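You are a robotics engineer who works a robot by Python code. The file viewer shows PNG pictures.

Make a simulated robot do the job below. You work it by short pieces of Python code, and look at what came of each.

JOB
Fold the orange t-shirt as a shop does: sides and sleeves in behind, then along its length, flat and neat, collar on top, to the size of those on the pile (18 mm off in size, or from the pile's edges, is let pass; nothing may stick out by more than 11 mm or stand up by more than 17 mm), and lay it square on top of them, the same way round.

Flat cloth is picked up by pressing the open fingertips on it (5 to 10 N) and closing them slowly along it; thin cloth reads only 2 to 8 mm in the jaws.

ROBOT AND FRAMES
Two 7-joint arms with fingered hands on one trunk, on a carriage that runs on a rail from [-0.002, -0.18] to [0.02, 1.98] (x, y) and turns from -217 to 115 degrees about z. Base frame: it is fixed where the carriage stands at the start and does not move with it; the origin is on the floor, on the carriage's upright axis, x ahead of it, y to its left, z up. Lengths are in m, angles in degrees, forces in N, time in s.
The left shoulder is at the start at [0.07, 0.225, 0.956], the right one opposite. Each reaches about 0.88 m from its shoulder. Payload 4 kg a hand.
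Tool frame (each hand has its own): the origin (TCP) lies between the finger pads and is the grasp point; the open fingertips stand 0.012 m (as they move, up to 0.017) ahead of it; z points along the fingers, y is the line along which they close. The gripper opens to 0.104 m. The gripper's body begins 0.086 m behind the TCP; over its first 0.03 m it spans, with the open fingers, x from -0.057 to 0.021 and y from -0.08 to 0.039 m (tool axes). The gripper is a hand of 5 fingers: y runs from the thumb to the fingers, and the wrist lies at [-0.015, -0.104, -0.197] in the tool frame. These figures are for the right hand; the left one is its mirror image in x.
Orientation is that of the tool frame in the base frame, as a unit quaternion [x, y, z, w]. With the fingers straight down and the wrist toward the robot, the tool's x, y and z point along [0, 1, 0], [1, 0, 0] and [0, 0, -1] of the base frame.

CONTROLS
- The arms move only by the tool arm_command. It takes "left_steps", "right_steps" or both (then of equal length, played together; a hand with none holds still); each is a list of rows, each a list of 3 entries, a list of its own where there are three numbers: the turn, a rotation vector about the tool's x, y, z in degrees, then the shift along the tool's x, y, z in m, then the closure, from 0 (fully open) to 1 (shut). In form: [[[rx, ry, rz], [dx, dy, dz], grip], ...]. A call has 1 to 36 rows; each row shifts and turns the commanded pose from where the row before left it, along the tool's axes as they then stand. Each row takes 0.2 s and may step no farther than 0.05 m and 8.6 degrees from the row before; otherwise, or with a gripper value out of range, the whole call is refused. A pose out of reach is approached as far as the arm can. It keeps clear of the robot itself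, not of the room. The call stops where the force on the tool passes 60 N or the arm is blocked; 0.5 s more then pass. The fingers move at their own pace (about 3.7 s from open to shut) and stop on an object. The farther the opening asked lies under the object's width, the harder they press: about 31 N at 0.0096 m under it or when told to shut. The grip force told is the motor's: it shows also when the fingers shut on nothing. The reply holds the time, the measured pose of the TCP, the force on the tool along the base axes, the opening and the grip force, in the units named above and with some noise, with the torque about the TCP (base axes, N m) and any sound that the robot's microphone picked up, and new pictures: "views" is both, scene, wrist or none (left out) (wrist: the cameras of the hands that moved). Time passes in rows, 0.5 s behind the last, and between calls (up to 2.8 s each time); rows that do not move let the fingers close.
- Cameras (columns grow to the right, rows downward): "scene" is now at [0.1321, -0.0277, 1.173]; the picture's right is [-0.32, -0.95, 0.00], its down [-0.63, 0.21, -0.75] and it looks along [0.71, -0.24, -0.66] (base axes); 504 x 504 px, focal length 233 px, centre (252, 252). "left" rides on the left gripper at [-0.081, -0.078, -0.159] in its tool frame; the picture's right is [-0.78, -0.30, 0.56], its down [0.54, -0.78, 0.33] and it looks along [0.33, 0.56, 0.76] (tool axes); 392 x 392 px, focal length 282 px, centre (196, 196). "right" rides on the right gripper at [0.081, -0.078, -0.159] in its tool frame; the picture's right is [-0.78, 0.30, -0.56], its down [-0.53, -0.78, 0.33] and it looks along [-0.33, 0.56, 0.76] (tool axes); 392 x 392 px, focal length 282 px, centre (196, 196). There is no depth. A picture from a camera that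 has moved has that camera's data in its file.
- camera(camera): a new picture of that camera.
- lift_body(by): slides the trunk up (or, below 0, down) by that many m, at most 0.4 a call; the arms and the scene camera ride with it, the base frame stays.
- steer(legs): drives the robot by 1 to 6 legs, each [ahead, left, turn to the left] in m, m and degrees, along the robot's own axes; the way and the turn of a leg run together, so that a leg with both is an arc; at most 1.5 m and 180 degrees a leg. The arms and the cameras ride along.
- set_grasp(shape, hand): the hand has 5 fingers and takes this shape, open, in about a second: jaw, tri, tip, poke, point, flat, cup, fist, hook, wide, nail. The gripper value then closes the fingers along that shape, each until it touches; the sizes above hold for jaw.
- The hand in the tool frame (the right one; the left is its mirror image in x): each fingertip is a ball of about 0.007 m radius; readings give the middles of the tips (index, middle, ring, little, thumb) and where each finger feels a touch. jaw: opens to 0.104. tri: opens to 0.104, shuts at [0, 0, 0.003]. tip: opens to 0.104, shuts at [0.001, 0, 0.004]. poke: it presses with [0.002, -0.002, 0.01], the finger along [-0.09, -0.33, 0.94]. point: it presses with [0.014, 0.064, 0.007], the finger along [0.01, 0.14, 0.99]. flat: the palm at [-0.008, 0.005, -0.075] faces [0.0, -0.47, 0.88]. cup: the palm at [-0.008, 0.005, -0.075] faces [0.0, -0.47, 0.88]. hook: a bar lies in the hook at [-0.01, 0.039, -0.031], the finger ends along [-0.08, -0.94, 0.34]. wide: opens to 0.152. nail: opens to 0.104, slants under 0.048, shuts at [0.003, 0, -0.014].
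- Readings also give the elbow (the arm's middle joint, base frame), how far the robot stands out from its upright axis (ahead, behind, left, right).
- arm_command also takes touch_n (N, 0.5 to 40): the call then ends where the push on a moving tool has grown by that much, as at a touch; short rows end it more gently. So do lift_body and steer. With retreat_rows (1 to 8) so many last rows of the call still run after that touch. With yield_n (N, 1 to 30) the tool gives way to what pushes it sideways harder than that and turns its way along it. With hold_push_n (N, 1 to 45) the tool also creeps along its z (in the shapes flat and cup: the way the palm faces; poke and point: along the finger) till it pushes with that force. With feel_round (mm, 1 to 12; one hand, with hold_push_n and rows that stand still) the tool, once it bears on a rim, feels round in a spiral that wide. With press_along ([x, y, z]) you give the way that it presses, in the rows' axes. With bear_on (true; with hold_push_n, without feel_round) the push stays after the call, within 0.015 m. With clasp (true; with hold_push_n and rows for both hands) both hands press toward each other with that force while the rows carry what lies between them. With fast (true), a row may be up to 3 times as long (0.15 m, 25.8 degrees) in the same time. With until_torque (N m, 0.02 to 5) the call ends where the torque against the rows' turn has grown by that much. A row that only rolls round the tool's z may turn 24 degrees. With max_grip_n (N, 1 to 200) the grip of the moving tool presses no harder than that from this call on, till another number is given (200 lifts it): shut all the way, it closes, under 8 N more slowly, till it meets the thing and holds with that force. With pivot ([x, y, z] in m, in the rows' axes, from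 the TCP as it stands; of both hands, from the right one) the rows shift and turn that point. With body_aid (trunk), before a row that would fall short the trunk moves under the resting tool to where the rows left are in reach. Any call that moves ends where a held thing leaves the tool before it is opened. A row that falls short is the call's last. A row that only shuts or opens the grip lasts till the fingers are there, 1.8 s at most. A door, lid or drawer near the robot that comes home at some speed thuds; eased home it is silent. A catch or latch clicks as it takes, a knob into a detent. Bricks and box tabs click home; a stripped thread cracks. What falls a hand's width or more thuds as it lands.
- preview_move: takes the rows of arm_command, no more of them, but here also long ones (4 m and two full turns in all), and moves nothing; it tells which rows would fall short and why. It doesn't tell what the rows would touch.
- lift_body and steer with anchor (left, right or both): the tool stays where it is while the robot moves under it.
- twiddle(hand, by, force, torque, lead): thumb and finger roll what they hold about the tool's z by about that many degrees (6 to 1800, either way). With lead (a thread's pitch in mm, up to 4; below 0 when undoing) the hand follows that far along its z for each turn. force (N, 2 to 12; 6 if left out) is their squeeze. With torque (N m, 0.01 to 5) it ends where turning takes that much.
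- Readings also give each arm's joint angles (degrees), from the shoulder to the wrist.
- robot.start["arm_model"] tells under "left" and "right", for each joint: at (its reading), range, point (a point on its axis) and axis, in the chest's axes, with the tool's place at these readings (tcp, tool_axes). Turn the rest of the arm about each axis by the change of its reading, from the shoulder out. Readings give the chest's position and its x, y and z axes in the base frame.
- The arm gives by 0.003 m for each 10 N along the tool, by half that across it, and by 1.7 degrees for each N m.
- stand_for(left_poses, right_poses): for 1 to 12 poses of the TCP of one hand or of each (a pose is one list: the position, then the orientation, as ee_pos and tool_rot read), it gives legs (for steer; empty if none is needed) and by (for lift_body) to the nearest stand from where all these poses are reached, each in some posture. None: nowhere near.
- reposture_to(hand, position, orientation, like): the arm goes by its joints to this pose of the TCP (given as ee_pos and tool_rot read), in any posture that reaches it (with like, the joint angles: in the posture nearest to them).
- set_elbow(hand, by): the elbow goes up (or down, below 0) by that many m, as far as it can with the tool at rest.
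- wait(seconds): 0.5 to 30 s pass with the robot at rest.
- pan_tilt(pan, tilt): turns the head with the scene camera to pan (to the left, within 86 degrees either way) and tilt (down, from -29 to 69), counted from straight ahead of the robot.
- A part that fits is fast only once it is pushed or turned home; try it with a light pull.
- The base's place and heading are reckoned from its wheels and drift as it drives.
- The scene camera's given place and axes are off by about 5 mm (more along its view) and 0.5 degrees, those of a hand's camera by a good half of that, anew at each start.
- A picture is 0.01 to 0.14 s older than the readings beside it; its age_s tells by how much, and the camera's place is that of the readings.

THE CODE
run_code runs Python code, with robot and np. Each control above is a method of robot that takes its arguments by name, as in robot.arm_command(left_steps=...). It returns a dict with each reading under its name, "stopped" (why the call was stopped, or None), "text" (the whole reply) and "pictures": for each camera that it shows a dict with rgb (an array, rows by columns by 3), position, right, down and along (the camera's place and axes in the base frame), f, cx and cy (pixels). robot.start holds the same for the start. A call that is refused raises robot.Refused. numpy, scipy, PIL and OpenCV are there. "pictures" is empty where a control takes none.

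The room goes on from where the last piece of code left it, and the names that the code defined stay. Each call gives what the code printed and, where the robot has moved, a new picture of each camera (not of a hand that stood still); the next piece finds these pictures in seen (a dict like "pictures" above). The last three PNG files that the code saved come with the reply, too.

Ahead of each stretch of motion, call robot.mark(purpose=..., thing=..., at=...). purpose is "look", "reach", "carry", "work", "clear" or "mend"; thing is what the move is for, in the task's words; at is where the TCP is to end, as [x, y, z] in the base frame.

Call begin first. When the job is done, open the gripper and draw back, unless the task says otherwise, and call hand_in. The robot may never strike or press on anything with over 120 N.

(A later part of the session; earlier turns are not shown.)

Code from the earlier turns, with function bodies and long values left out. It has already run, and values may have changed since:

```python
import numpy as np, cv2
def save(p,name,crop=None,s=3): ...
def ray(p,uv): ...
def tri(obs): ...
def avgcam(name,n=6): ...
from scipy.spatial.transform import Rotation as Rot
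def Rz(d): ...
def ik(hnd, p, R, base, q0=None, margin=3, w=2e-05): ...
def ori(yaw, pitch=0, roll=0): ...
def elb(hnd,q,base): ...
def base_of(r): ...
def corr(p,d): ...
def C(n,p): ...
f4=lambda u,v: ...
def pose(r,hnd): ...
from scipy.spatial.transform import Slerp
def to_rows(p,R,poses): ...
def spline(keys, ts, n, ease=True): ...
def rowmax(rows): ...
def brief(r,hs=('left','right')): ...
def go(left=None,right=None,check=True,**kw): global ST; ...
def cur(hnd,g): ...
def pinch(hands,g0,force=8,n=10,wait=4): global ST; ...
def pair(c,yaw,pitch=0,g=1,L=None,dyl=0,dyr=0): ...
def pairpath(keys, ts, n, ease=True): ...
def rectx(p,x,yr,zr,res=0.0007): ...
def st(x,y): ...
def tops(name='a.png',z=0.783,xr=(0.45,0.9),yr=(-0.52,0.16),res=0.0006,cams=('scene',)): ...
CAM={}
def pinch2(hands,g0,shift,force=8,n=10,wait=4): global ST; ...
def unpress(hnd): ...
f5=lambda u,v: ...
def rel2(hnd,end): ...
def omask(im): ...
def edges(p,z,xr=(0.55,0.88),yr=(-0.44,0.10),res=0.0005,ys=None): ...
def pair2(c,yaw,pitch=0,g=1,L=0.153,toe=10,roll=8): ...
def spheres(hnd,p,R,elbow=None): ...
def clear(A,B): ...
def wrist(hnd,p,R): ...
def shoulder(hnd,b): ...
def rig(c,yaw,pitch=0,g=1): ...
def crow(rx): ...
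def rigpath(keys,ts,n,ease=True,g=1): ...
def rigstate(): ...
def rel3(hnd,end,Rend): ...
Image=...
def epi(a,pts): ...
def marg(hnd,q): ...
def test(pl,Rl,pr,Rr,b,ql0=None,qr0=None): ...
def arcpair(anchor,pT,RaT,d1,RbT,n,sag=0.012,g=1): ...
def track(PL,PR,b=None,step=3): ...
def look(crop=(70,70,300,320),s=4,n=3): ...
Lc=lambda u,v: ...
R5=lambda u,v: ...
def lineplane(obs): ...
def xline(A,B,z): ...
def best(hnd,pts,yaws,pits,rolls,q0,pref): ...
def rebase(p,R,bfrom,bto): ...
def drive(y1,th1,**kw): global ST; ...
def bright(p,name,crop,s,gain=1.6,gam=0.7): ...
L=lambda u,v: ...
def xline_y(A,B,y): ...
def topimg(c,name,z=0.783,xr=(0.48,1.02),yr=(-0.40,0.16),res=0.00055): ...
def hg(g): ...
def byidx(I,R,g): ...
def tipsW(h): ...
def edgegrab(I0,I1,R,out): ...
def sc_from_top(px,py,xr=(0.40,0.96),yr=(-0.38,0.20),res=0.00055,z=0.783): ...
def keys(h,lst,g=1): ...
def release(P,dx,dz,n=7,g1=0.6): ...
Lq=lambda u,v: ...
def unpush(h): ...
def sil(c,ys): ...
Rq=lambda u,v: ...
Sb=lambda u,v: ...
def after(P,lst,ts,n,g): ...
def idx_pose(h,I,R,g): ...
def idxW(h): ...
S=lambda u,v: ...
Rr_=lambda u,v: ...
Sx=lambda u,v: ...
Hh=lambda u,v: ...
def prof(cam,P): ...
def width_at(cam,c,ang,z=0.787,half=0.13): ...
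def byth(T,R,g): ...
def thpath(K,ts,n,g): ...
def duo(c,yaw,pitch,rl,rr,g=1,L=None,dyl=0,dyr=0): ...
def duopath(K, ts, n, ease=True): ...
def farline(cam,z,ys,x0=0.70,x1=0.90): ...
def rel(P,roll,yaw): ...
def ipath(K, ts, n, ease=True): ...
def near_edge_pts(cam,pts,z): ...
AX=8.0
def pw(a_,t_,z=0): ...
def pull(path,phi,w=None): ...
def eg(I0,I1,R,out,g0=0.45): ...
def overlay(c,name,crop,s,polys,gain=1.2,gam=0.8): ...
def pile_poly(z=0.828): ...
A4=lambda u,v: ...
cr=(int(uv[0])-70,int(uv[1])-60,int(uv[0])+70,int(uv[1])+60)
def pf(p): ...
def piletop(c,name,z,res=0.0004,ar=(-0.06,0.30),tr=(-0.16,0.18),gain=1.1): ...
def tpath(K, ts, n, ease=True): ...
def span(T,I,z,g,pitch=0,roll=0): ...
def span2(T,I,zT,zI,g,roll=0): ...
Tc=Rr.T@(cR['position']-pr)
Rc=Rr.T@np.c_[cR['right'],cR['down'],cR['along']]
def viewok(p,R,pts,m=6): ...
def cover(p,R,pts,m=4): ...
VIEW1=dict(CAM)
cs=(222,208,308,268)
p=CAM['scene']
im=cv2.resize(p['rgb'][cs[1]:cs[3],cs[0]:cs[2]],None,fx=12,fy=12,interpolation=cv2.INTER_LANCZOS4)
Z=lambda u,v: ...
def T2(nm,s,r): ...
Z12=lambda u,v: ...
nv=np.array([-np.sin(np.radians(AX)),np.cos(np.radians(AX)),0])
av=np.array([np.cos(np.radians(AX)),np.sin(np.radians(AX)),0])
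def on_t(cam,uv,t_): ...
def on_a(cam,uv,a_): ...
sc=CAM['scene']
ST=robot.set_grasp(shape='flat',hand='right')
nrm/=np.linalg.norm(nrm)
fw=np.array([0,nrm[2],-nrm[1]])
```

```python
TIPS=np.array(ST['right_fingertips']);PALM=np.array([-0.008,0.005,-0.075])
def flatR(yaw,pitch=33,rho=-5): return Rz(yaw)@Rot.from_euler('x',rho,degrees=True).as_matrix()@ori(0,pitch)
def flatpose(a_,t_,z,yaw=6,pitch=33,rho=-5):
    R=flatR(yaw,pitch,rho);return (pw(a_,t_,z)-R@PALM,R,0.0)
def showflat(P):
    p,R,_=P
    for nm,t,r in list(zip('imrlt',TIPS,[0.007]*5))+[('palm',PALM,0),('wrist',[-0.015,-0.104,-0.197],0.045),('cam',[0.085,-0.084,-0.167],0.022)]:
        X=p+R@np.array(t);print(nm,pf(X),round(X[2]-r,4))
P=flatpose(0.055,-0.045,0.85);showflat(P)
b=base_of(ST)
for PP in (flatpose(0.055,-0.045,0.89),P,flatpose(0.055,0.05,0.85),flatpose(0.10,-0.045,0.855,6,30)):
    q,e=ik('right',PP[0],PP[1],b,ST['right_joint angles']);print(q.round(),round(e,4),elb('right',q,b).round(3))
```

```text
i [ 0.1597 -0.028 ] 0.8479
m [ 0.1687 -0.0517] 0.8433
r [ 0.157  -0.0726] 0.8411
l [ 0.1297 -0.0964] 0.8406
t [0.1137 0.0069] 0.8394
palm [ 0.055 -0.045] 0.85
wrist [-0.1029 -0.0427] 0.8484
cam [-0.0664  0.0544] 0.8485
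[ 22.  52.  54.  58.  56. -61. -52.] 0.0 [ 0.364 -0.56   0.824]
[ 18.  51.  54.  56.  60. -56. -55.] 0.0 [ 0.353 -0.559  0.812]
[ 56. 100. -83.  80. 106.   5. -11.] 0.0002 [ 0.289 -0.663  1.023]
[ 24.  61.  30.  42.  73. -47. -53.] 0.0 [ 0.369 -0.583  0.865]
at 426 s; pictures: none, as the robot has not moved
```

```python
pr,Rr=pose(ST,'right')
H=flatpose(0.055,-0.047,0.897,6,35,-3)
mid=(0.5*(pr+H[0])+[0,0,0.012],Slerp([0,1],Rot.from_matrix([Rr,H[1]]))(0.6).as_matrix(),0.0)
PR=spline([(pr,Rr,0.0),mid,H],[0,0.55,1],14);print(rowmax(to_rows(pr,Rr,PR)))
print([round(float(min((p+R@t)[2] for t in TIPS)),3) for p,R,_ in PR])
go(right=PR);brief(ST,('right',));print(ST['right_elbow'])
CAM['scene']=C('scene',avgcam('scene',6));CAM['right']=C('right',avgcam('right',4));VIEW2=dict(CAM)
overlay('scene','a.png',cr,7,[],gain=1.0,gam=1.0);bright(CAM['right'],'c.png',(0,0,392,392),2.3,1.3,0.9);print(pf(CAM['right']['position']),CAM['right']['position'])
```

```text
(np.float64(5.3), np.float64(0.018))
[0.968, 0.969, 0.968, 0.967, 0.965, 0.962, 0.958, 0.952, 0.944, 0.934, 0.923, 0.913, 0.903, 0.896]
t 429.0 stopped: None base [-0.0025, -0.1777, 26.6] 0.9998
right [ 0.7918 -0.7257  0.8333] yaw 8.2 z [ 0.579  0.022 -0.815] F [0.1, 0.2, 0.1] T [0.0, 0.01, 0.01] w 0.096 gf 0.1 q [104.5, 97.6, -114.3, 57.3, 157.5, -20.1, -71.2]
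    tips [[0.0124, 0.0959, -0.0254], [-0.0109, 0.1068, -0.0197], [-0.0316, 0.0971, -0.0236], [-0.0544, 0.0765, -0.0359], [0.0397, 0.0561, -0.0474]]
[0.292, -0.664, 0.985]
[-0.061   0.0467] [ 0.6251289  -0.65827789  0.9106879 ]
at 429 s; pictures: scene, right, a.png, c.png
```

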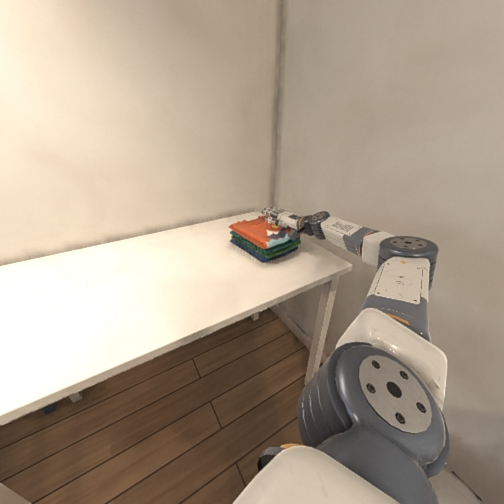

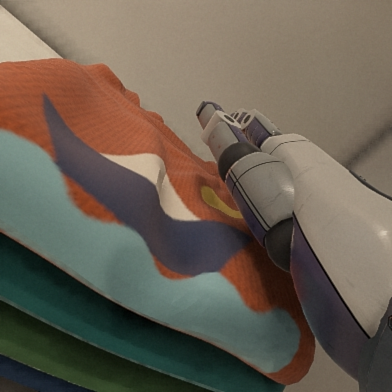

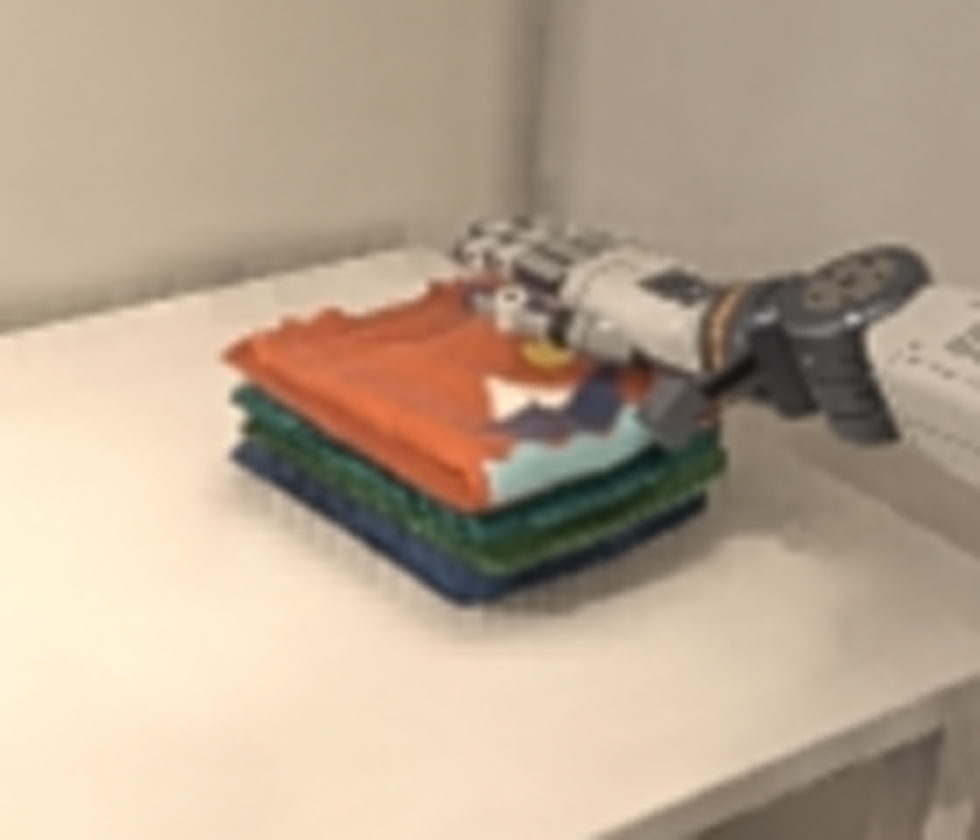

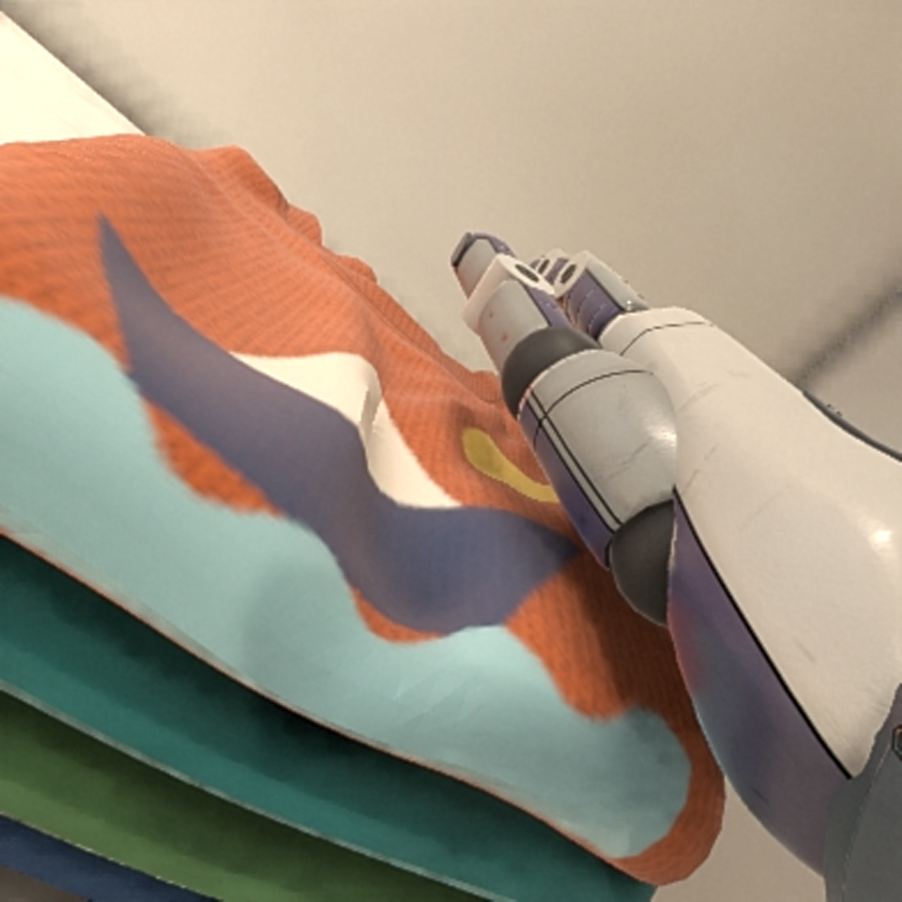

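```python
def T3(nm,c1,p1,c2,p2):
    X,e=tri([(c1,Hh(*p1)),(c2,Hh(*p2))]);print(nm,pf(X),X[2].round(4),np.round(e,4))
v1=VIEW1['right'];v2=VIEW2['right']
T3('hull L',v1,(126,420),v2,(101,212));T3('hull R',v1,(380,430),v2,(585,548));T3('sail BL',v1,(198,429),v2,(230,352));T3('sail BR',v1,(318,433),v2,(460,506));T3('hull bottom R',v1,(328,503),v2,(492,627));T3('hull bottom L',v1,(172,504),v2,(147,400))
TIPS=np.array(ST['right_fingertips'])
PR=[flatpose(0.055,-0.047,z,6,p_,r_) for z,p_,r_ in [(0.890,34,-2.5),(0.882,33,-2),(0.875,32,-1),(0.869,31,0),(0.864,31,0),(0.860,31,0),(0.856,31,0),(0.852,31,0),(0.848,31,0),(0.845,31,0)]]
showflat(PR[-1])
go(right=PR,touch_n=8);brief(ST,('right',));p,R=pose(ST,'right');print('palm',(p+R@PALM).round(4))
CAM['scene']=C('scene',avgcam('scene',6));CAM['right']=C('right',avgcam('right',4))
overlay('scene','a.png',cr,7,[],gain=1.0,gam=1.0);bright(CAM['right'],'c.png',(0,0,392,392),2.3,1.3,0.9)
```

```text
hull L [0.0546 0.0701] 0.8694 [0.0001 0.0001]
hull R [ 0.0498 -0.0394] 0.8746 [0.0001 0.0001]
sail BL [0.0528 0.0417] 0.8631 [0.0002 0.0002]
sail BR [ 0.0509 -0.0115] 0.8653 [0.0001 0.0001]
hull bottom R [ 0.0177 -0.0148] 0.8645 [0.0006 0.0006]
hull bottom L [0.0182 0.0494] 0.8659 [0.0018 0.0018]
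i [ 0.1591 -0.0302] 0.8423
m [ 0.1706 -0.0539] 0.843
r [ 0.1595 -0.0743] 0.8414
l [ 0.1348 -0.0962] 0.8413
t [ 0.1146 -0.0014] 0.8407
palm [ 0.055 -0.047] 0.845
wrist [-0.1014 -0.0485] 0.8484
cam [-0.0654  0.0503] 0.856
t 431.7 stopped: stopped in row 9 (right hand): the force on the tool changed by as much as was asked; the commanded pose now lies on the row's line, as far along as the tool got base [-0.0025, -0.1777, 26.6] 0.9998
right [ 0.7856 -0.7236  0.7936] yaw 5.9 z [ 0.508  0.053 -0.86 ] F [-0.4, 0.6, 5.0] T [0.0, 0.23, 0.01] w 0.096 gf 0.1 q [109.7, 95.7, -125.3, 54.4, 161.5, -21.6, -70.2]
    tips [[0.0124, 0.0959, -0.0254], [-0.0109, 0.1068, -0.0197], [-0.0316, 0.0971, -0.0236], [-0.0544, 0.0765, -0.0359], [0.0413, 0.0569, -0.0475]]
palm [ 0.7526 -0.7351  0.8606]
at 432 s; pictures: scene, right, a.png, c.png
```

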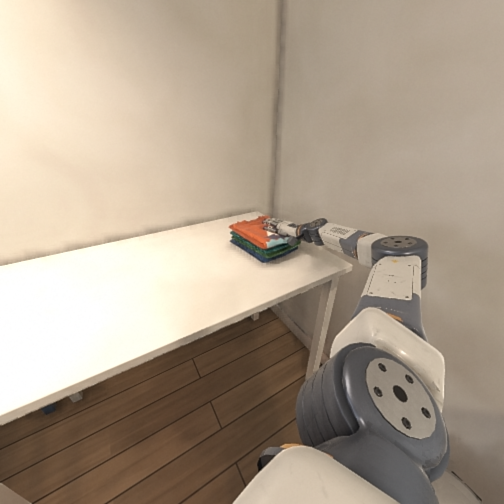

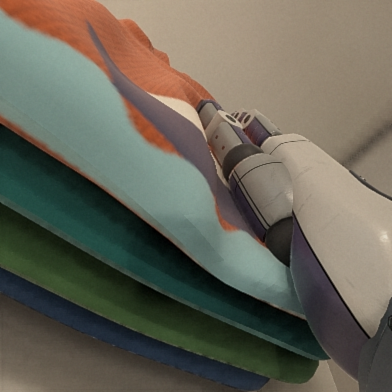

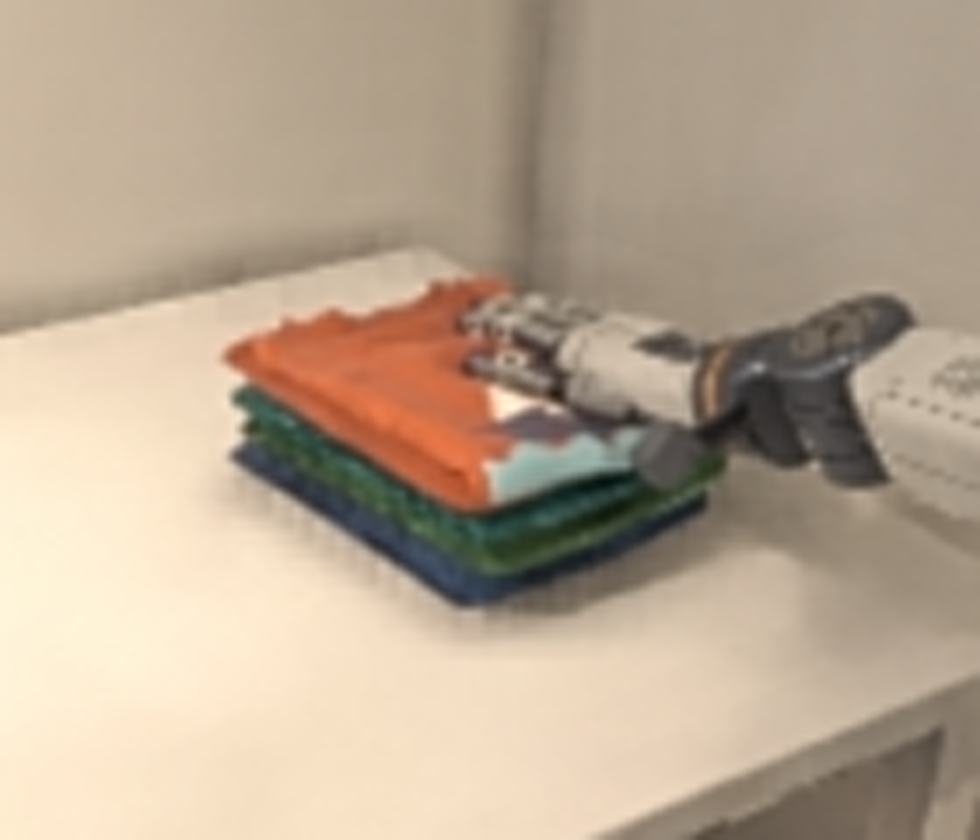

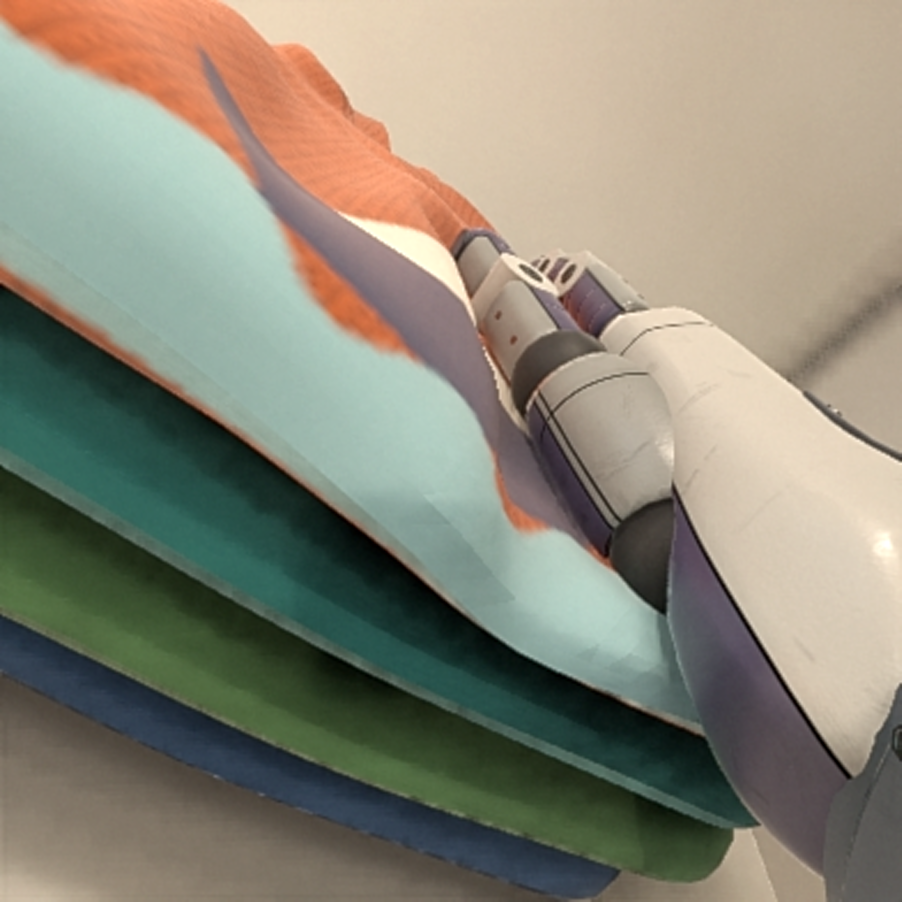

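```python
c3=CAM['right'];print(pf(c3['position']),c3['position'])
for nm,pp in [('packet bottom',[(100,345),(300,487),(500,640),(650,710)]),('teal bottom',[(100,530),(300,640),(500,740),(700,820)]),('green bottom',[(100,665),(300,760),(500,832),(680,880)]),('blue bottom',[(100,728),(300,808),(500,878)])]:
    print(nm,[on_a(c3,Hh(*p),0.006) for p in pp],[on_a(c3,Hh(*p),0.012)[1] for p in pp])
for nm,pp in [('packet bottom',[(100,590),(300,715),(500,808),(640,880)]),('teal bottom',[(100,745),(300,840),(450,895)]),('green bottom',[(50,835),(180,885)])]:
    print(nm,[on_a(v2,Hh(*p),0.006) for p in pp],[on_a(v2,Hh(*p),0.012)[1] for p in pp])
```

```text
[-0.0594  0.0463] [ 0.62676959 -0.65843268  0.88777387]
packet bottom [(0.0555, 0.8465), (0.0294, 0.8436), (-0.008, 0.8378), (-0.0386, 0.8398)] [0.8428, 0.8395, 0.8332, 0.8354]
teal bottom [(0.0455, 0.8235), (0.0153, 0.8211), (-0.0236, 0.82), (-0.0716, 0.8232)] [0.8176, 0.815, 0.8138, 0.8172]
green bottom [(0.0355, 0.8005), (0.0003, 0.7972), (-0.0421, 0.7989), (-0.0862, 0.8058)] [0.7925, 0.7889, 0.7908, 0.7983]
blue bottom [(0.0296, 0.7871), (-0.0071, 0.7853), (-0.0534, 0.786)] [0.7779, 0.7759, 0.7767]
packet bottom [(0.0389, 0.8466), (0.0061, 0.8425), (-0.0338, 0.8432), (-0.072, 0.8423)] [0.8409, 0.8364, 0.8372, 0.8362]
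teal bottom [(0.0255, 0.8215), (-0.0112, 0.8184), (-0.0437, 0.8195)] [0.8135, 0.8101, 0.8113]
green bottom [(0.0217, 0.799), (-0.0016, 0.7976)] [0.789, 0.7874]
at 432 s; pictures: none, as the robot has not moved
```

```python
ST=robot.arm_command(right_steps=[[[0,0,0],[0,0,0],0.0]]*8,hold_push_n=12,views='none');brief(ST,('right',));p,R=pose(ST,'right');print('palm',(p+R@PALM).round(4))
unpush('right')
PR=[flatpose(0.055,-0.047,z,6,p_,r_) for z,p_,r_ in [(0.862,31,0),(0.872,31,0),(0.884,31,0),(0.893,31,0),(0.898,31,0)]]
go(right=PR);brief(ST,('right',))
CAM['scene']=C('scene',avgcam('scene',8));CAM['right']=C('right',avgcam('right',4));VIEW3=dict(CAM)
overlay('scene','a.png',cr,7,[],gain=1.0,gam=1.0);bright(CAM['right'],'c.png',(0,0,392,392),2.3,1.3,0.9)
```

```text
t 434.0 stopped: None base [-0.0025, -0.1777, 26.6] 0.9998
right [ 0.7856 -0.7231  0.7919] yaw 5.7 z [ 0.505  0.056 -0.861] F [-0.7, -0.6, 12.7] T [0.12, 0.55, 0.06] w 0.096 gf 0.0 q [110.9, 95.2, -127.3, 53.8, 163.2, -21.8, -71.2]
    tips [[0.0124, 0.0959, -0.0254], [-0.0109, 0.1068, -0.0197], [-0.0316, 0.0971, -0.0236], [-0.0544, 0.0765, -0.0359], [0.037, 0.0578, -0.0473]]
    left_mean force [0.03, -0.63, -0.36]
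    right_mean force [-1.35, 0.17, 10.54]
palm [ 0.7528 -0.7348  0.859 ]
t 435.6 stopped: None base [-0.0025, -0.1777, 26.6] 0.9998
right [ 0.7864 -0.7236  0.8334] yaw 6.2 z [ 0.519  0.048 -0.853] F [0.3, 0.3, -0.1] T [-0.02, 0.01, -0.01] w 0.096 gf 0.1 q [104.4, 97.5, -111.6, 57.1, 142.6, -23.6, -55.6]
    tips [[0.0124, 0.0959, -0.0254], [-0.0109, 0.1068, -0.0197], [-0.0316, 0.0971, -0.0236], [-0.0544, 0.0765, -0.0359], [0.0419, 0.0571, -0.0467]]
at 436 s; pictures: scene, right, a.png, c.png
```

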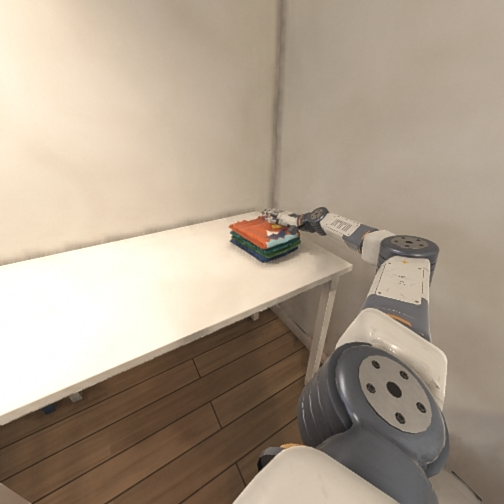

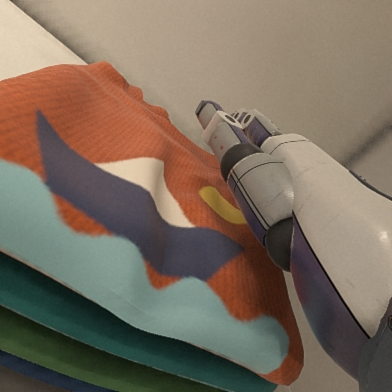

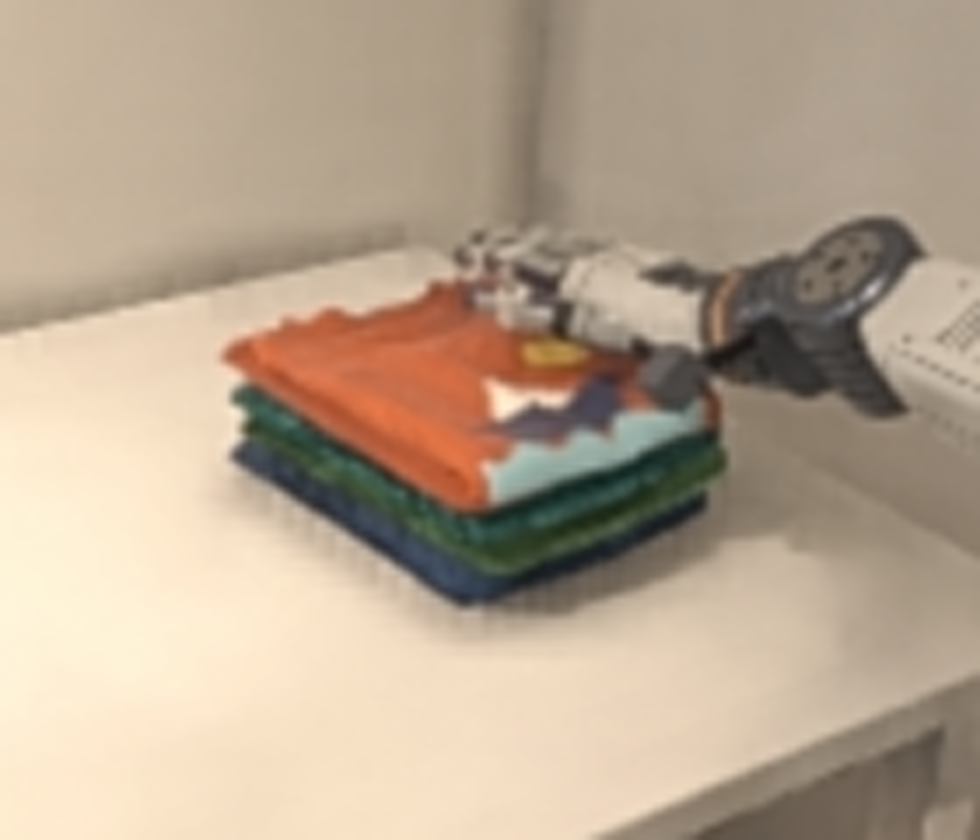

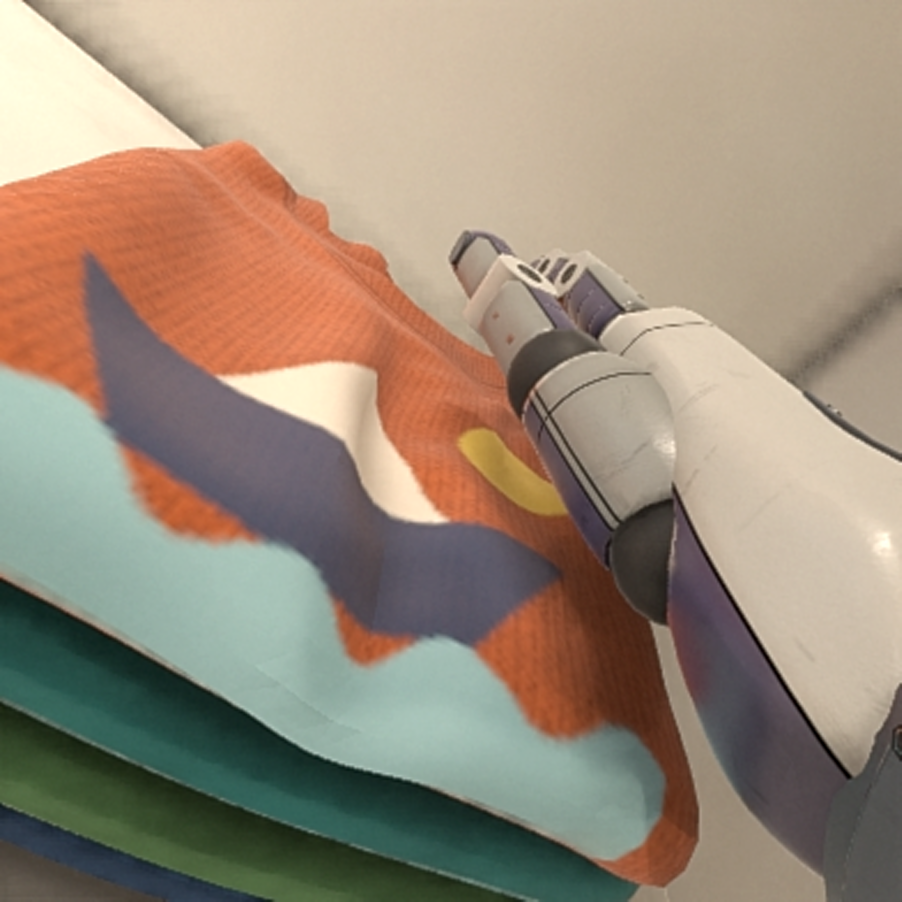

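```python
v3=VIEW3['right']
T3('hull L',v1,(126,420),v3,(86,250));T3('hull R',v1,(380,430),v3,(562,573));T3('sail BL',v1,(198,429),v3,(216,375));T3('sail BR',v1,(318,433),v3,(448,522));T3('hull bottom R',v1,(328,503),v3,(476,643))
print(pf(v3['position']),v3['position'])
cs=(222,208,308,268)
for k,V in (('a.png',VIEW1),('b.png',VIEW3)):
    p=V['scene'];Image.fromarray(cv2.resize(p['rgb'][cs[1]:cs[3],cs[0]:cs[2]],None,fx=12,fy=12,interpolation=cv2.INTER_LANCZOS4)).save(k)
```

```text
hull L [0.0546 0.0705] 0.8691 [0.0005 0.0005]
hull R [ 0.0514 -0.0414] 0.8679 [0.0008 0.0008]
sail BL [0.053  0.0422] 0.8628 [0.0008 0.0008]
sail BR [ 0.0513 -0.012 ] 0.8634 [0.0002 0.0002]
hull bottom R [ 0.0175 -0.0149] 0.8649 [0.0004 0.0004]
[-0.0597  0.0466] [ 0.62640823 -0.65815474  0.92494365]
at 436 s; pictures: a.png, b.png
```

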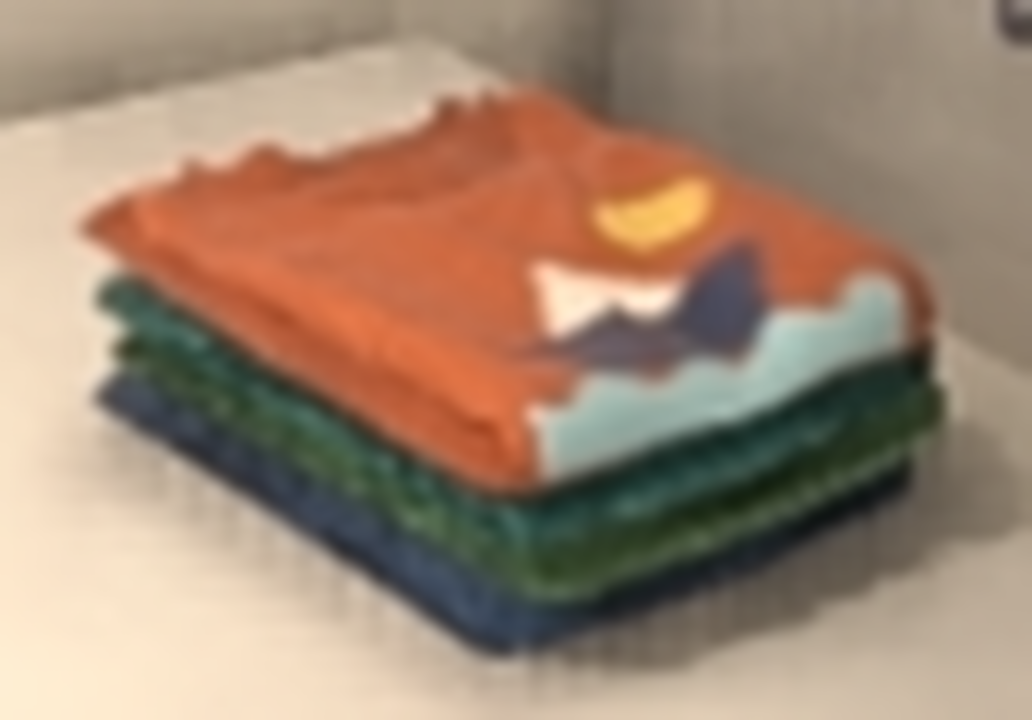

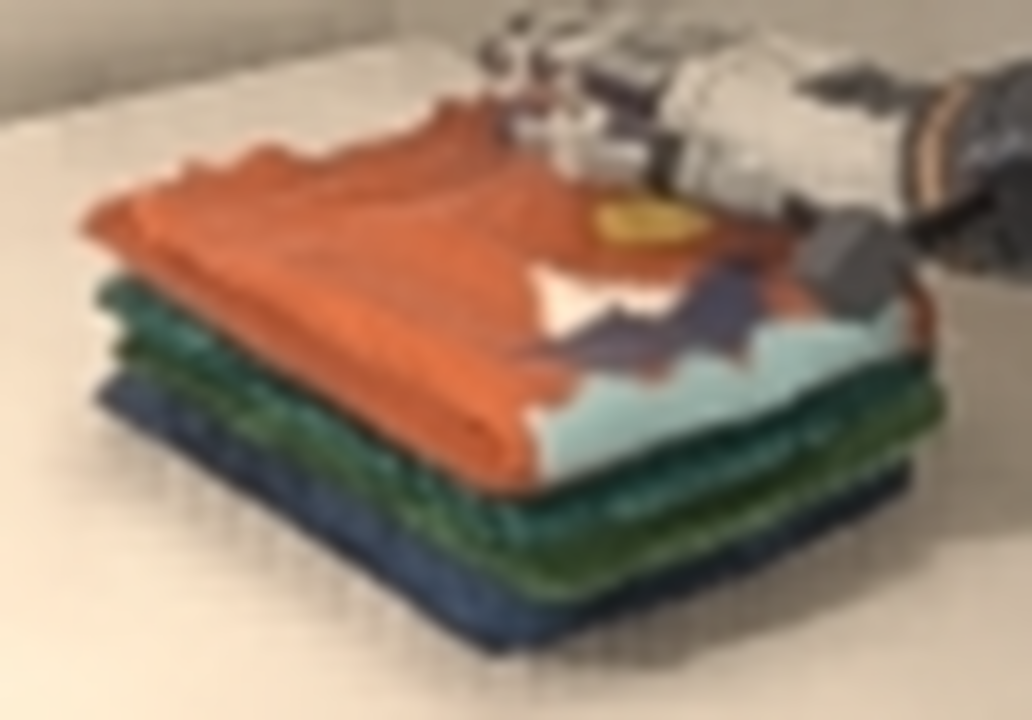

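```python
pr,Rr=pose(ST,'right')
H=flatpose(0.066,0.062,0.893,5,30,0)
PR=spline([(pr,Rr,0.0),flatpose(0.06,0.01,0.902,5.5,30.5,0),H],[0,0.5,1],8)
D=[flatpose(0.066,0.062,z,5,30,0) for z in (0.884,0.876,0.870,0.865,0.861,0.857,0.854,0.851)]
showflat(D[-1])
print(robot.preview_move(right_steps=to_rows(pr,Rr,PR+D))['text'])
robot.mark(purpose='work',thing='folded orange t-shirt (pat it flat)',at=D[-3][0].round(3).tolist())
go(right=PR,views='none');go(right=D,touch_n=9,views='none');brief(ST,('right',))
ST=robot.arm_command(right_steps=[[[0,0,0],[0,0,0],0.0]]*7,hold_push_n=13,views='both');brief(ST,('right',));p,R=pose(ST,'right');print('palm',(p+R@PALM).round(4),ST['right_elbow'])
CAM['scene']=C('scene',avgcam('scene',8));CAM['right']=C('right',avgcam('right',4))
overlay('scene','a.png',cr,7,[],gain=1.0,gam=1.0);bright(CAM['right'],'c.png',(0,0,392,392),2.3,1.3,0.9)
```

```text
i [0.1704 0.077 ] 0.8465
m [0.1815 0.053 ] 0.847
r [0.1701 0.0329] 0.8455
l [0.1449 0.0114] 0.8459
t [0.1265 0.1066] 0.8456
palm [0.066 0.062] 0.851
wrist [-0.0896  0.0631] 0.8572
cam [-0.052   0.1613] 0.8642
every row is in reach
right fingertips at the last pose, as now bent (base frame): [[0.85, -0.596, 0.853], [0.864, -0.618, 0.853], [0.856, -0.64, 0.852], [0.834, -0.665, 0.852], [0.803, -0.571, 0.852]]
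t 440.2 stopped: stopped in row 8 (right hand): the force on the tool changed by as much as was asked; the commanded pose now lies on the row's line, as far along as the tool got base [-0.0025, -0.1777, 26.6] 0.9997
right [ 0.7795 -0.6124  0.7915] yaw 5.1 z [ 0.495  0.048 -0.868] F [-0.4, 1.0, 3.6] T [-0.06, 0.09, -0.05] w 0.0 gf 0.1 q [76.1, 98.2, -94.5, 80.1, 73.8, -6.0, 22.5]
    tips [[0.0124, 0.0959, -0.0254], [-0.0116, 0.1053, -0.0197], [-0.0324, 0.0983, -0.024], [-0.0544, 0.0765, -0.0359], [0.0419, 0.0571, -0.0467]]
t 442.1 stopped: None base [-0.0025, -0.1777, 26.6] 0.9998
right [ 0.7788 -0.6111  0.7889] yaw 4.9 z [ 0.491  0.052 -0.87 ] F [2.4, -2.7, 13.5] T [0.12, 0.62, 0.1] w 0.096 gf 0.0 q [75.6, 98.0, -94.5, 80.0, 74.4, -5.8, 22.5]
    tips [[0.0124, 0.0959, -0.0254], [-0.0115, 0.1058, -0.0188], [-0.0324, 0.0983, -0.024], [-0.0553, 0.0759, -0.0364], [0.0395, 0.0573, -0.0473]]
    left_mean force [0.07, -0.8, -0.32]
    right_mean force [1.35, -0.63, 10.87]
palm [ 0.7471 -0.6226  0.8565] [0.289, -0.665, 1.005]
Traceback (most recent call last):
  File "code191", line 10, in <module>
    CAM['scene']=C('scene',avgcam('scene',8));CAM['right']=C('right',avgcam('right',4))
                 ~^^^^^^^^^^^^^^^^^^^^^^^^^^^
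  File "code13", line 2, in C
    def C(n,p): return corr(p,D[n])
                              ~^^^
TypeError: list indices must be integers or slices, not str
at 443 s; pictures: scene, right
```

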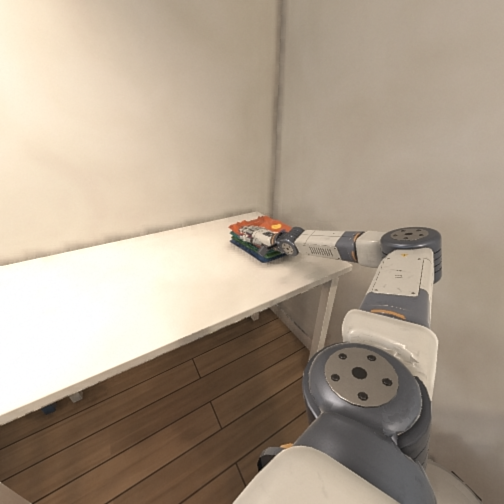

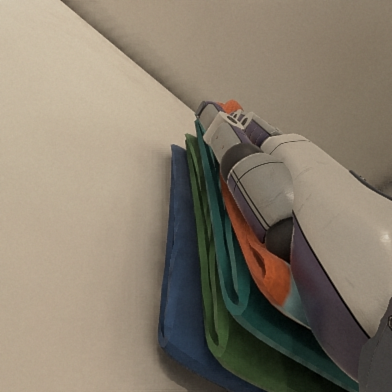

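```python
raw=avgcam('scene',2);old=VIEW3['scene']
print(raw['position'],old['position'],raw['f'],old['f'],raw['cx'],old['cx'])
Mr=np.c_[raw['right'],raw['down'],raw['along']];Mo=np.c_[old['right'],old['down'],old['along']]
print(Rot.from_matrix(Mr.T@Mo).as_rotvec(degrees=True),Mr.T@(old['position']-raw['position']))
raw2=avgcam('right',1);p,R=pose(ST,'right');M2=np.c_[raw2['right'],raw2['down'],raw2['along']]
print(Rot.from_matrix(M2.T@(R@Rc)).as_rotvec(degrees=True),M2.T@(p+R@Tc-raw2['position']),raw2['f'],VIEW3['right']['f'])
```

```text
[ 0.121  -0.2053  1.2349] [ 0.11848649 -0.20199885  1.24060614] 233.4 233.4 252.0 252.0
[-0.38416176 -0.07348122  0.2725973 ] [-0.00150945 -0.00301343 -0.00619821]
[-0.4272596  -0.13042995 -0.01061666] [-0.00037258  0.00665363 -0.002939  ] 282.5 282.5
at 443 s; pictures: none, as the robot has not moved
```

```python
DC={'scene':np.r_[Mr.T@(old['position']-raw['position']),Rot.from_matrix(Mr.T@Mo).as_rotvec()]}
unpush('right')
PR=[flatpose(0.066,0.062,z,5,30,0) for z in (0.860,0.870,0.883,0.894,0.900)]
go(right=PR);brief(ST,('right',))
raw2=avgcam('right',4);p,R=pose(ST,'right');M2=np.c_[raw2['right'],raw2['down'],raw2['along']]
DC['right']=np.r_[M2.T@(p+R@Tc-raw2['position']),Rot.from_matrix(M2.T@(R@Rc)).as_rotvec()];print(DC)
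def C(n,p): return corr(p,DC[n])
CAM['scene']=C('scene',avgcam('scene',10));CAM['right']=C('right',raw2);VIEW4=dict(CAM)
overlay('scene','a.png',cr,7,[],gain=1.0,gam=1.0);bright(CAM['right'],'c.png',(120,70,392,392),3,1.4,0.85);print(pf(CAM['right']['position']),CAM['right']['position'])
```

```text
t 444.1 stopped: None base [-0.0025, -0.1777, 26.6] 0.9998
right [ 0.7827 -0.6175  0.8336] yaw 5.0 z [ 0.504  0.035 -0.863] F [0.2, 0.2, -0.2] T [0.0, -0.02, 0.0] w 0.096 gf 0.1 q [76.0, 99.8, -87.6, 81.0, 81.3, -12.1, 13.3]
    tips [[0.0115, 0.0963, -0.0234], [-0.0102, 0.1051, -0.0187], [-0.0331, 0.0967, -0.0243], [-0.0549, 0.075, -0.0354], [0.0395, 0.0573, -0.0473]]
{'scene': array([-0.00150945, -0.00301343, -0.00619821, -0.00670489, -0.00128249,
        0.00475772]), 'right': array([-3.91536030e-04,  6.69511279e-03, -2.90321409e-03, -7.84201672e-03,
       -1.59905139e-03, -8.54554095e-05])}
[-0.0476  0.1548] [ 0.62335055 -0.54931578  0.9269174 ]
at 444 s; pictures: scene, right, a.png, c.png
```

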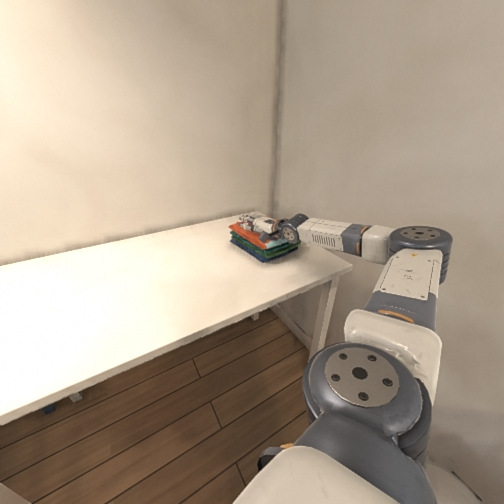

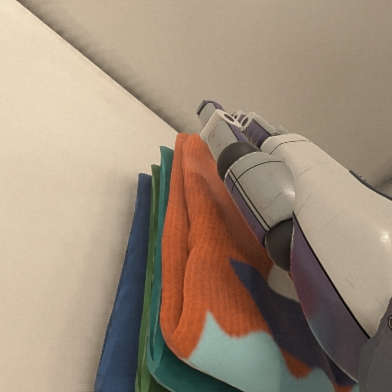

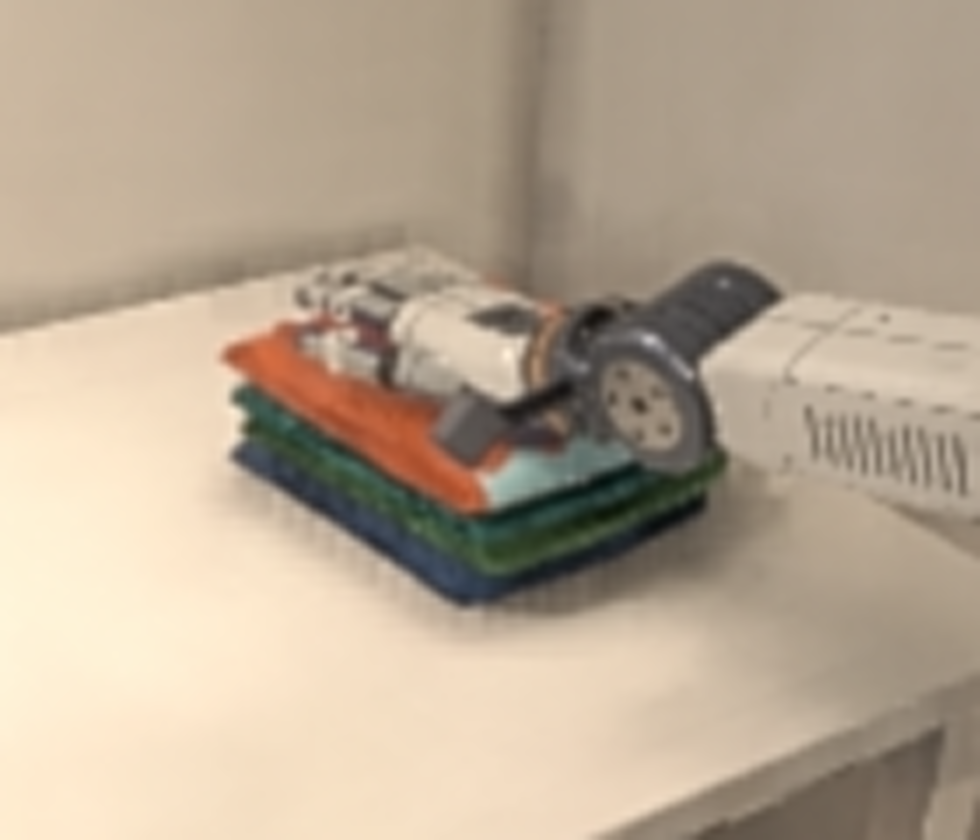

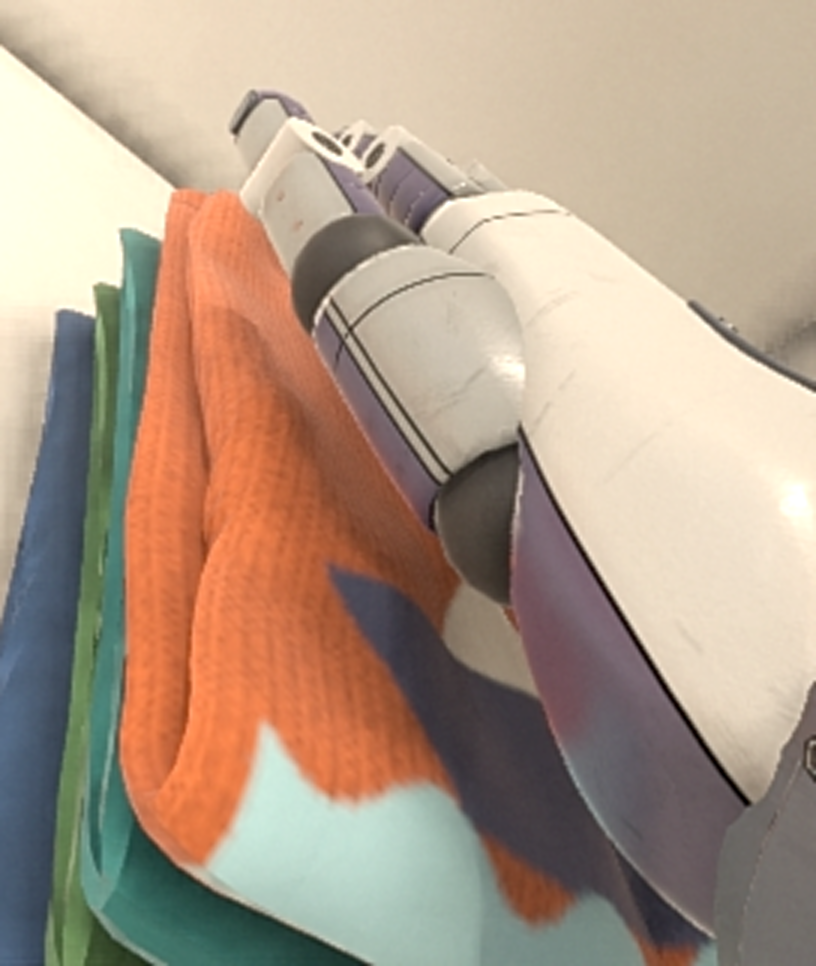

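```python
pr,Rr=pose(ST,'right')
E=(pw(-0.02,-0.04,0.98),ori(-18,-12,-12),0.0)
mid=(0.5*(pr+E[0])+[0,0,0.02],Slerp([0,1],Rot.from_matrix([Rr,E[1]]))(0.35).as_matrix(),0.0)
PR=spline([(pr,Rr,0.0),mid,E],[0,0.5,1],14);print(rowmax(to_rows(pr,Rr,PR)));print([round(float(min((p+R@t)[2] for t in TIPS)),3) for p,R,_ in PR])
robot.mark(purpose='clear',thing='folded orange t-shirt',at=E[0].round(3).tolist())
go(right=PR);brief(ST,('right',))
CAM['scene']=C('scene',avgcam('scene',20));CAM['right']=C('right',avgcam('right',8));VIEW5=dict(CAM)
p=CAM['scene'];Image.fromarray(cv2.resize(p['rgb'][cs[1]:cs[3],cs[0]:cs[2]],None,fx=12,fy=12,interpolation=cv2.INTER_LANCZOS4)).save('a.png')
piletop('right','b.png',0.853,res=0.00035,gain=1.25);save(CAM['right'],'c.png',s=2.3);print(pf(CAM['right']['position']),CAM['right']['position'])
```

```text
(np.float64(5.6), np.float64(0.02))
[0.911, 0.921, 0.932, 0.943, 0.954, 0.965, 0.973, 0.976, 0.978, 0.979, 0.979, 0.978, 0.976, 0.974]
t 447.3 stopped: None base [-0.0025, -0.1777, 26.6] 0.9998
right [ 0.678  -0.7396  0.9799] yaw -17.9 z [-0.134  0.264 -0.955] F [0.2, 0.0, -0.1] T [-0.02, 0.02, 0.02] w 0.096 gf 0.0 q [100.4, 79.3, -39.9, 36.1, 51.9, -100.0, -3.7]
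    tips [[0.0115, 0.0963, -0.0234], [-0.0102, 0.1051, -0.0187], [-0.0331, 0.0967, -0.0243], [-0.0541, 0.0764, -0.036], [0.0395, 0.0573, -0.0473]]
[-0.0421  0.0201] [ 0.64753385 -0.68198232  1.16588058]
at 447 s; pictures: scene, right, a.png, b.png, c.png
```

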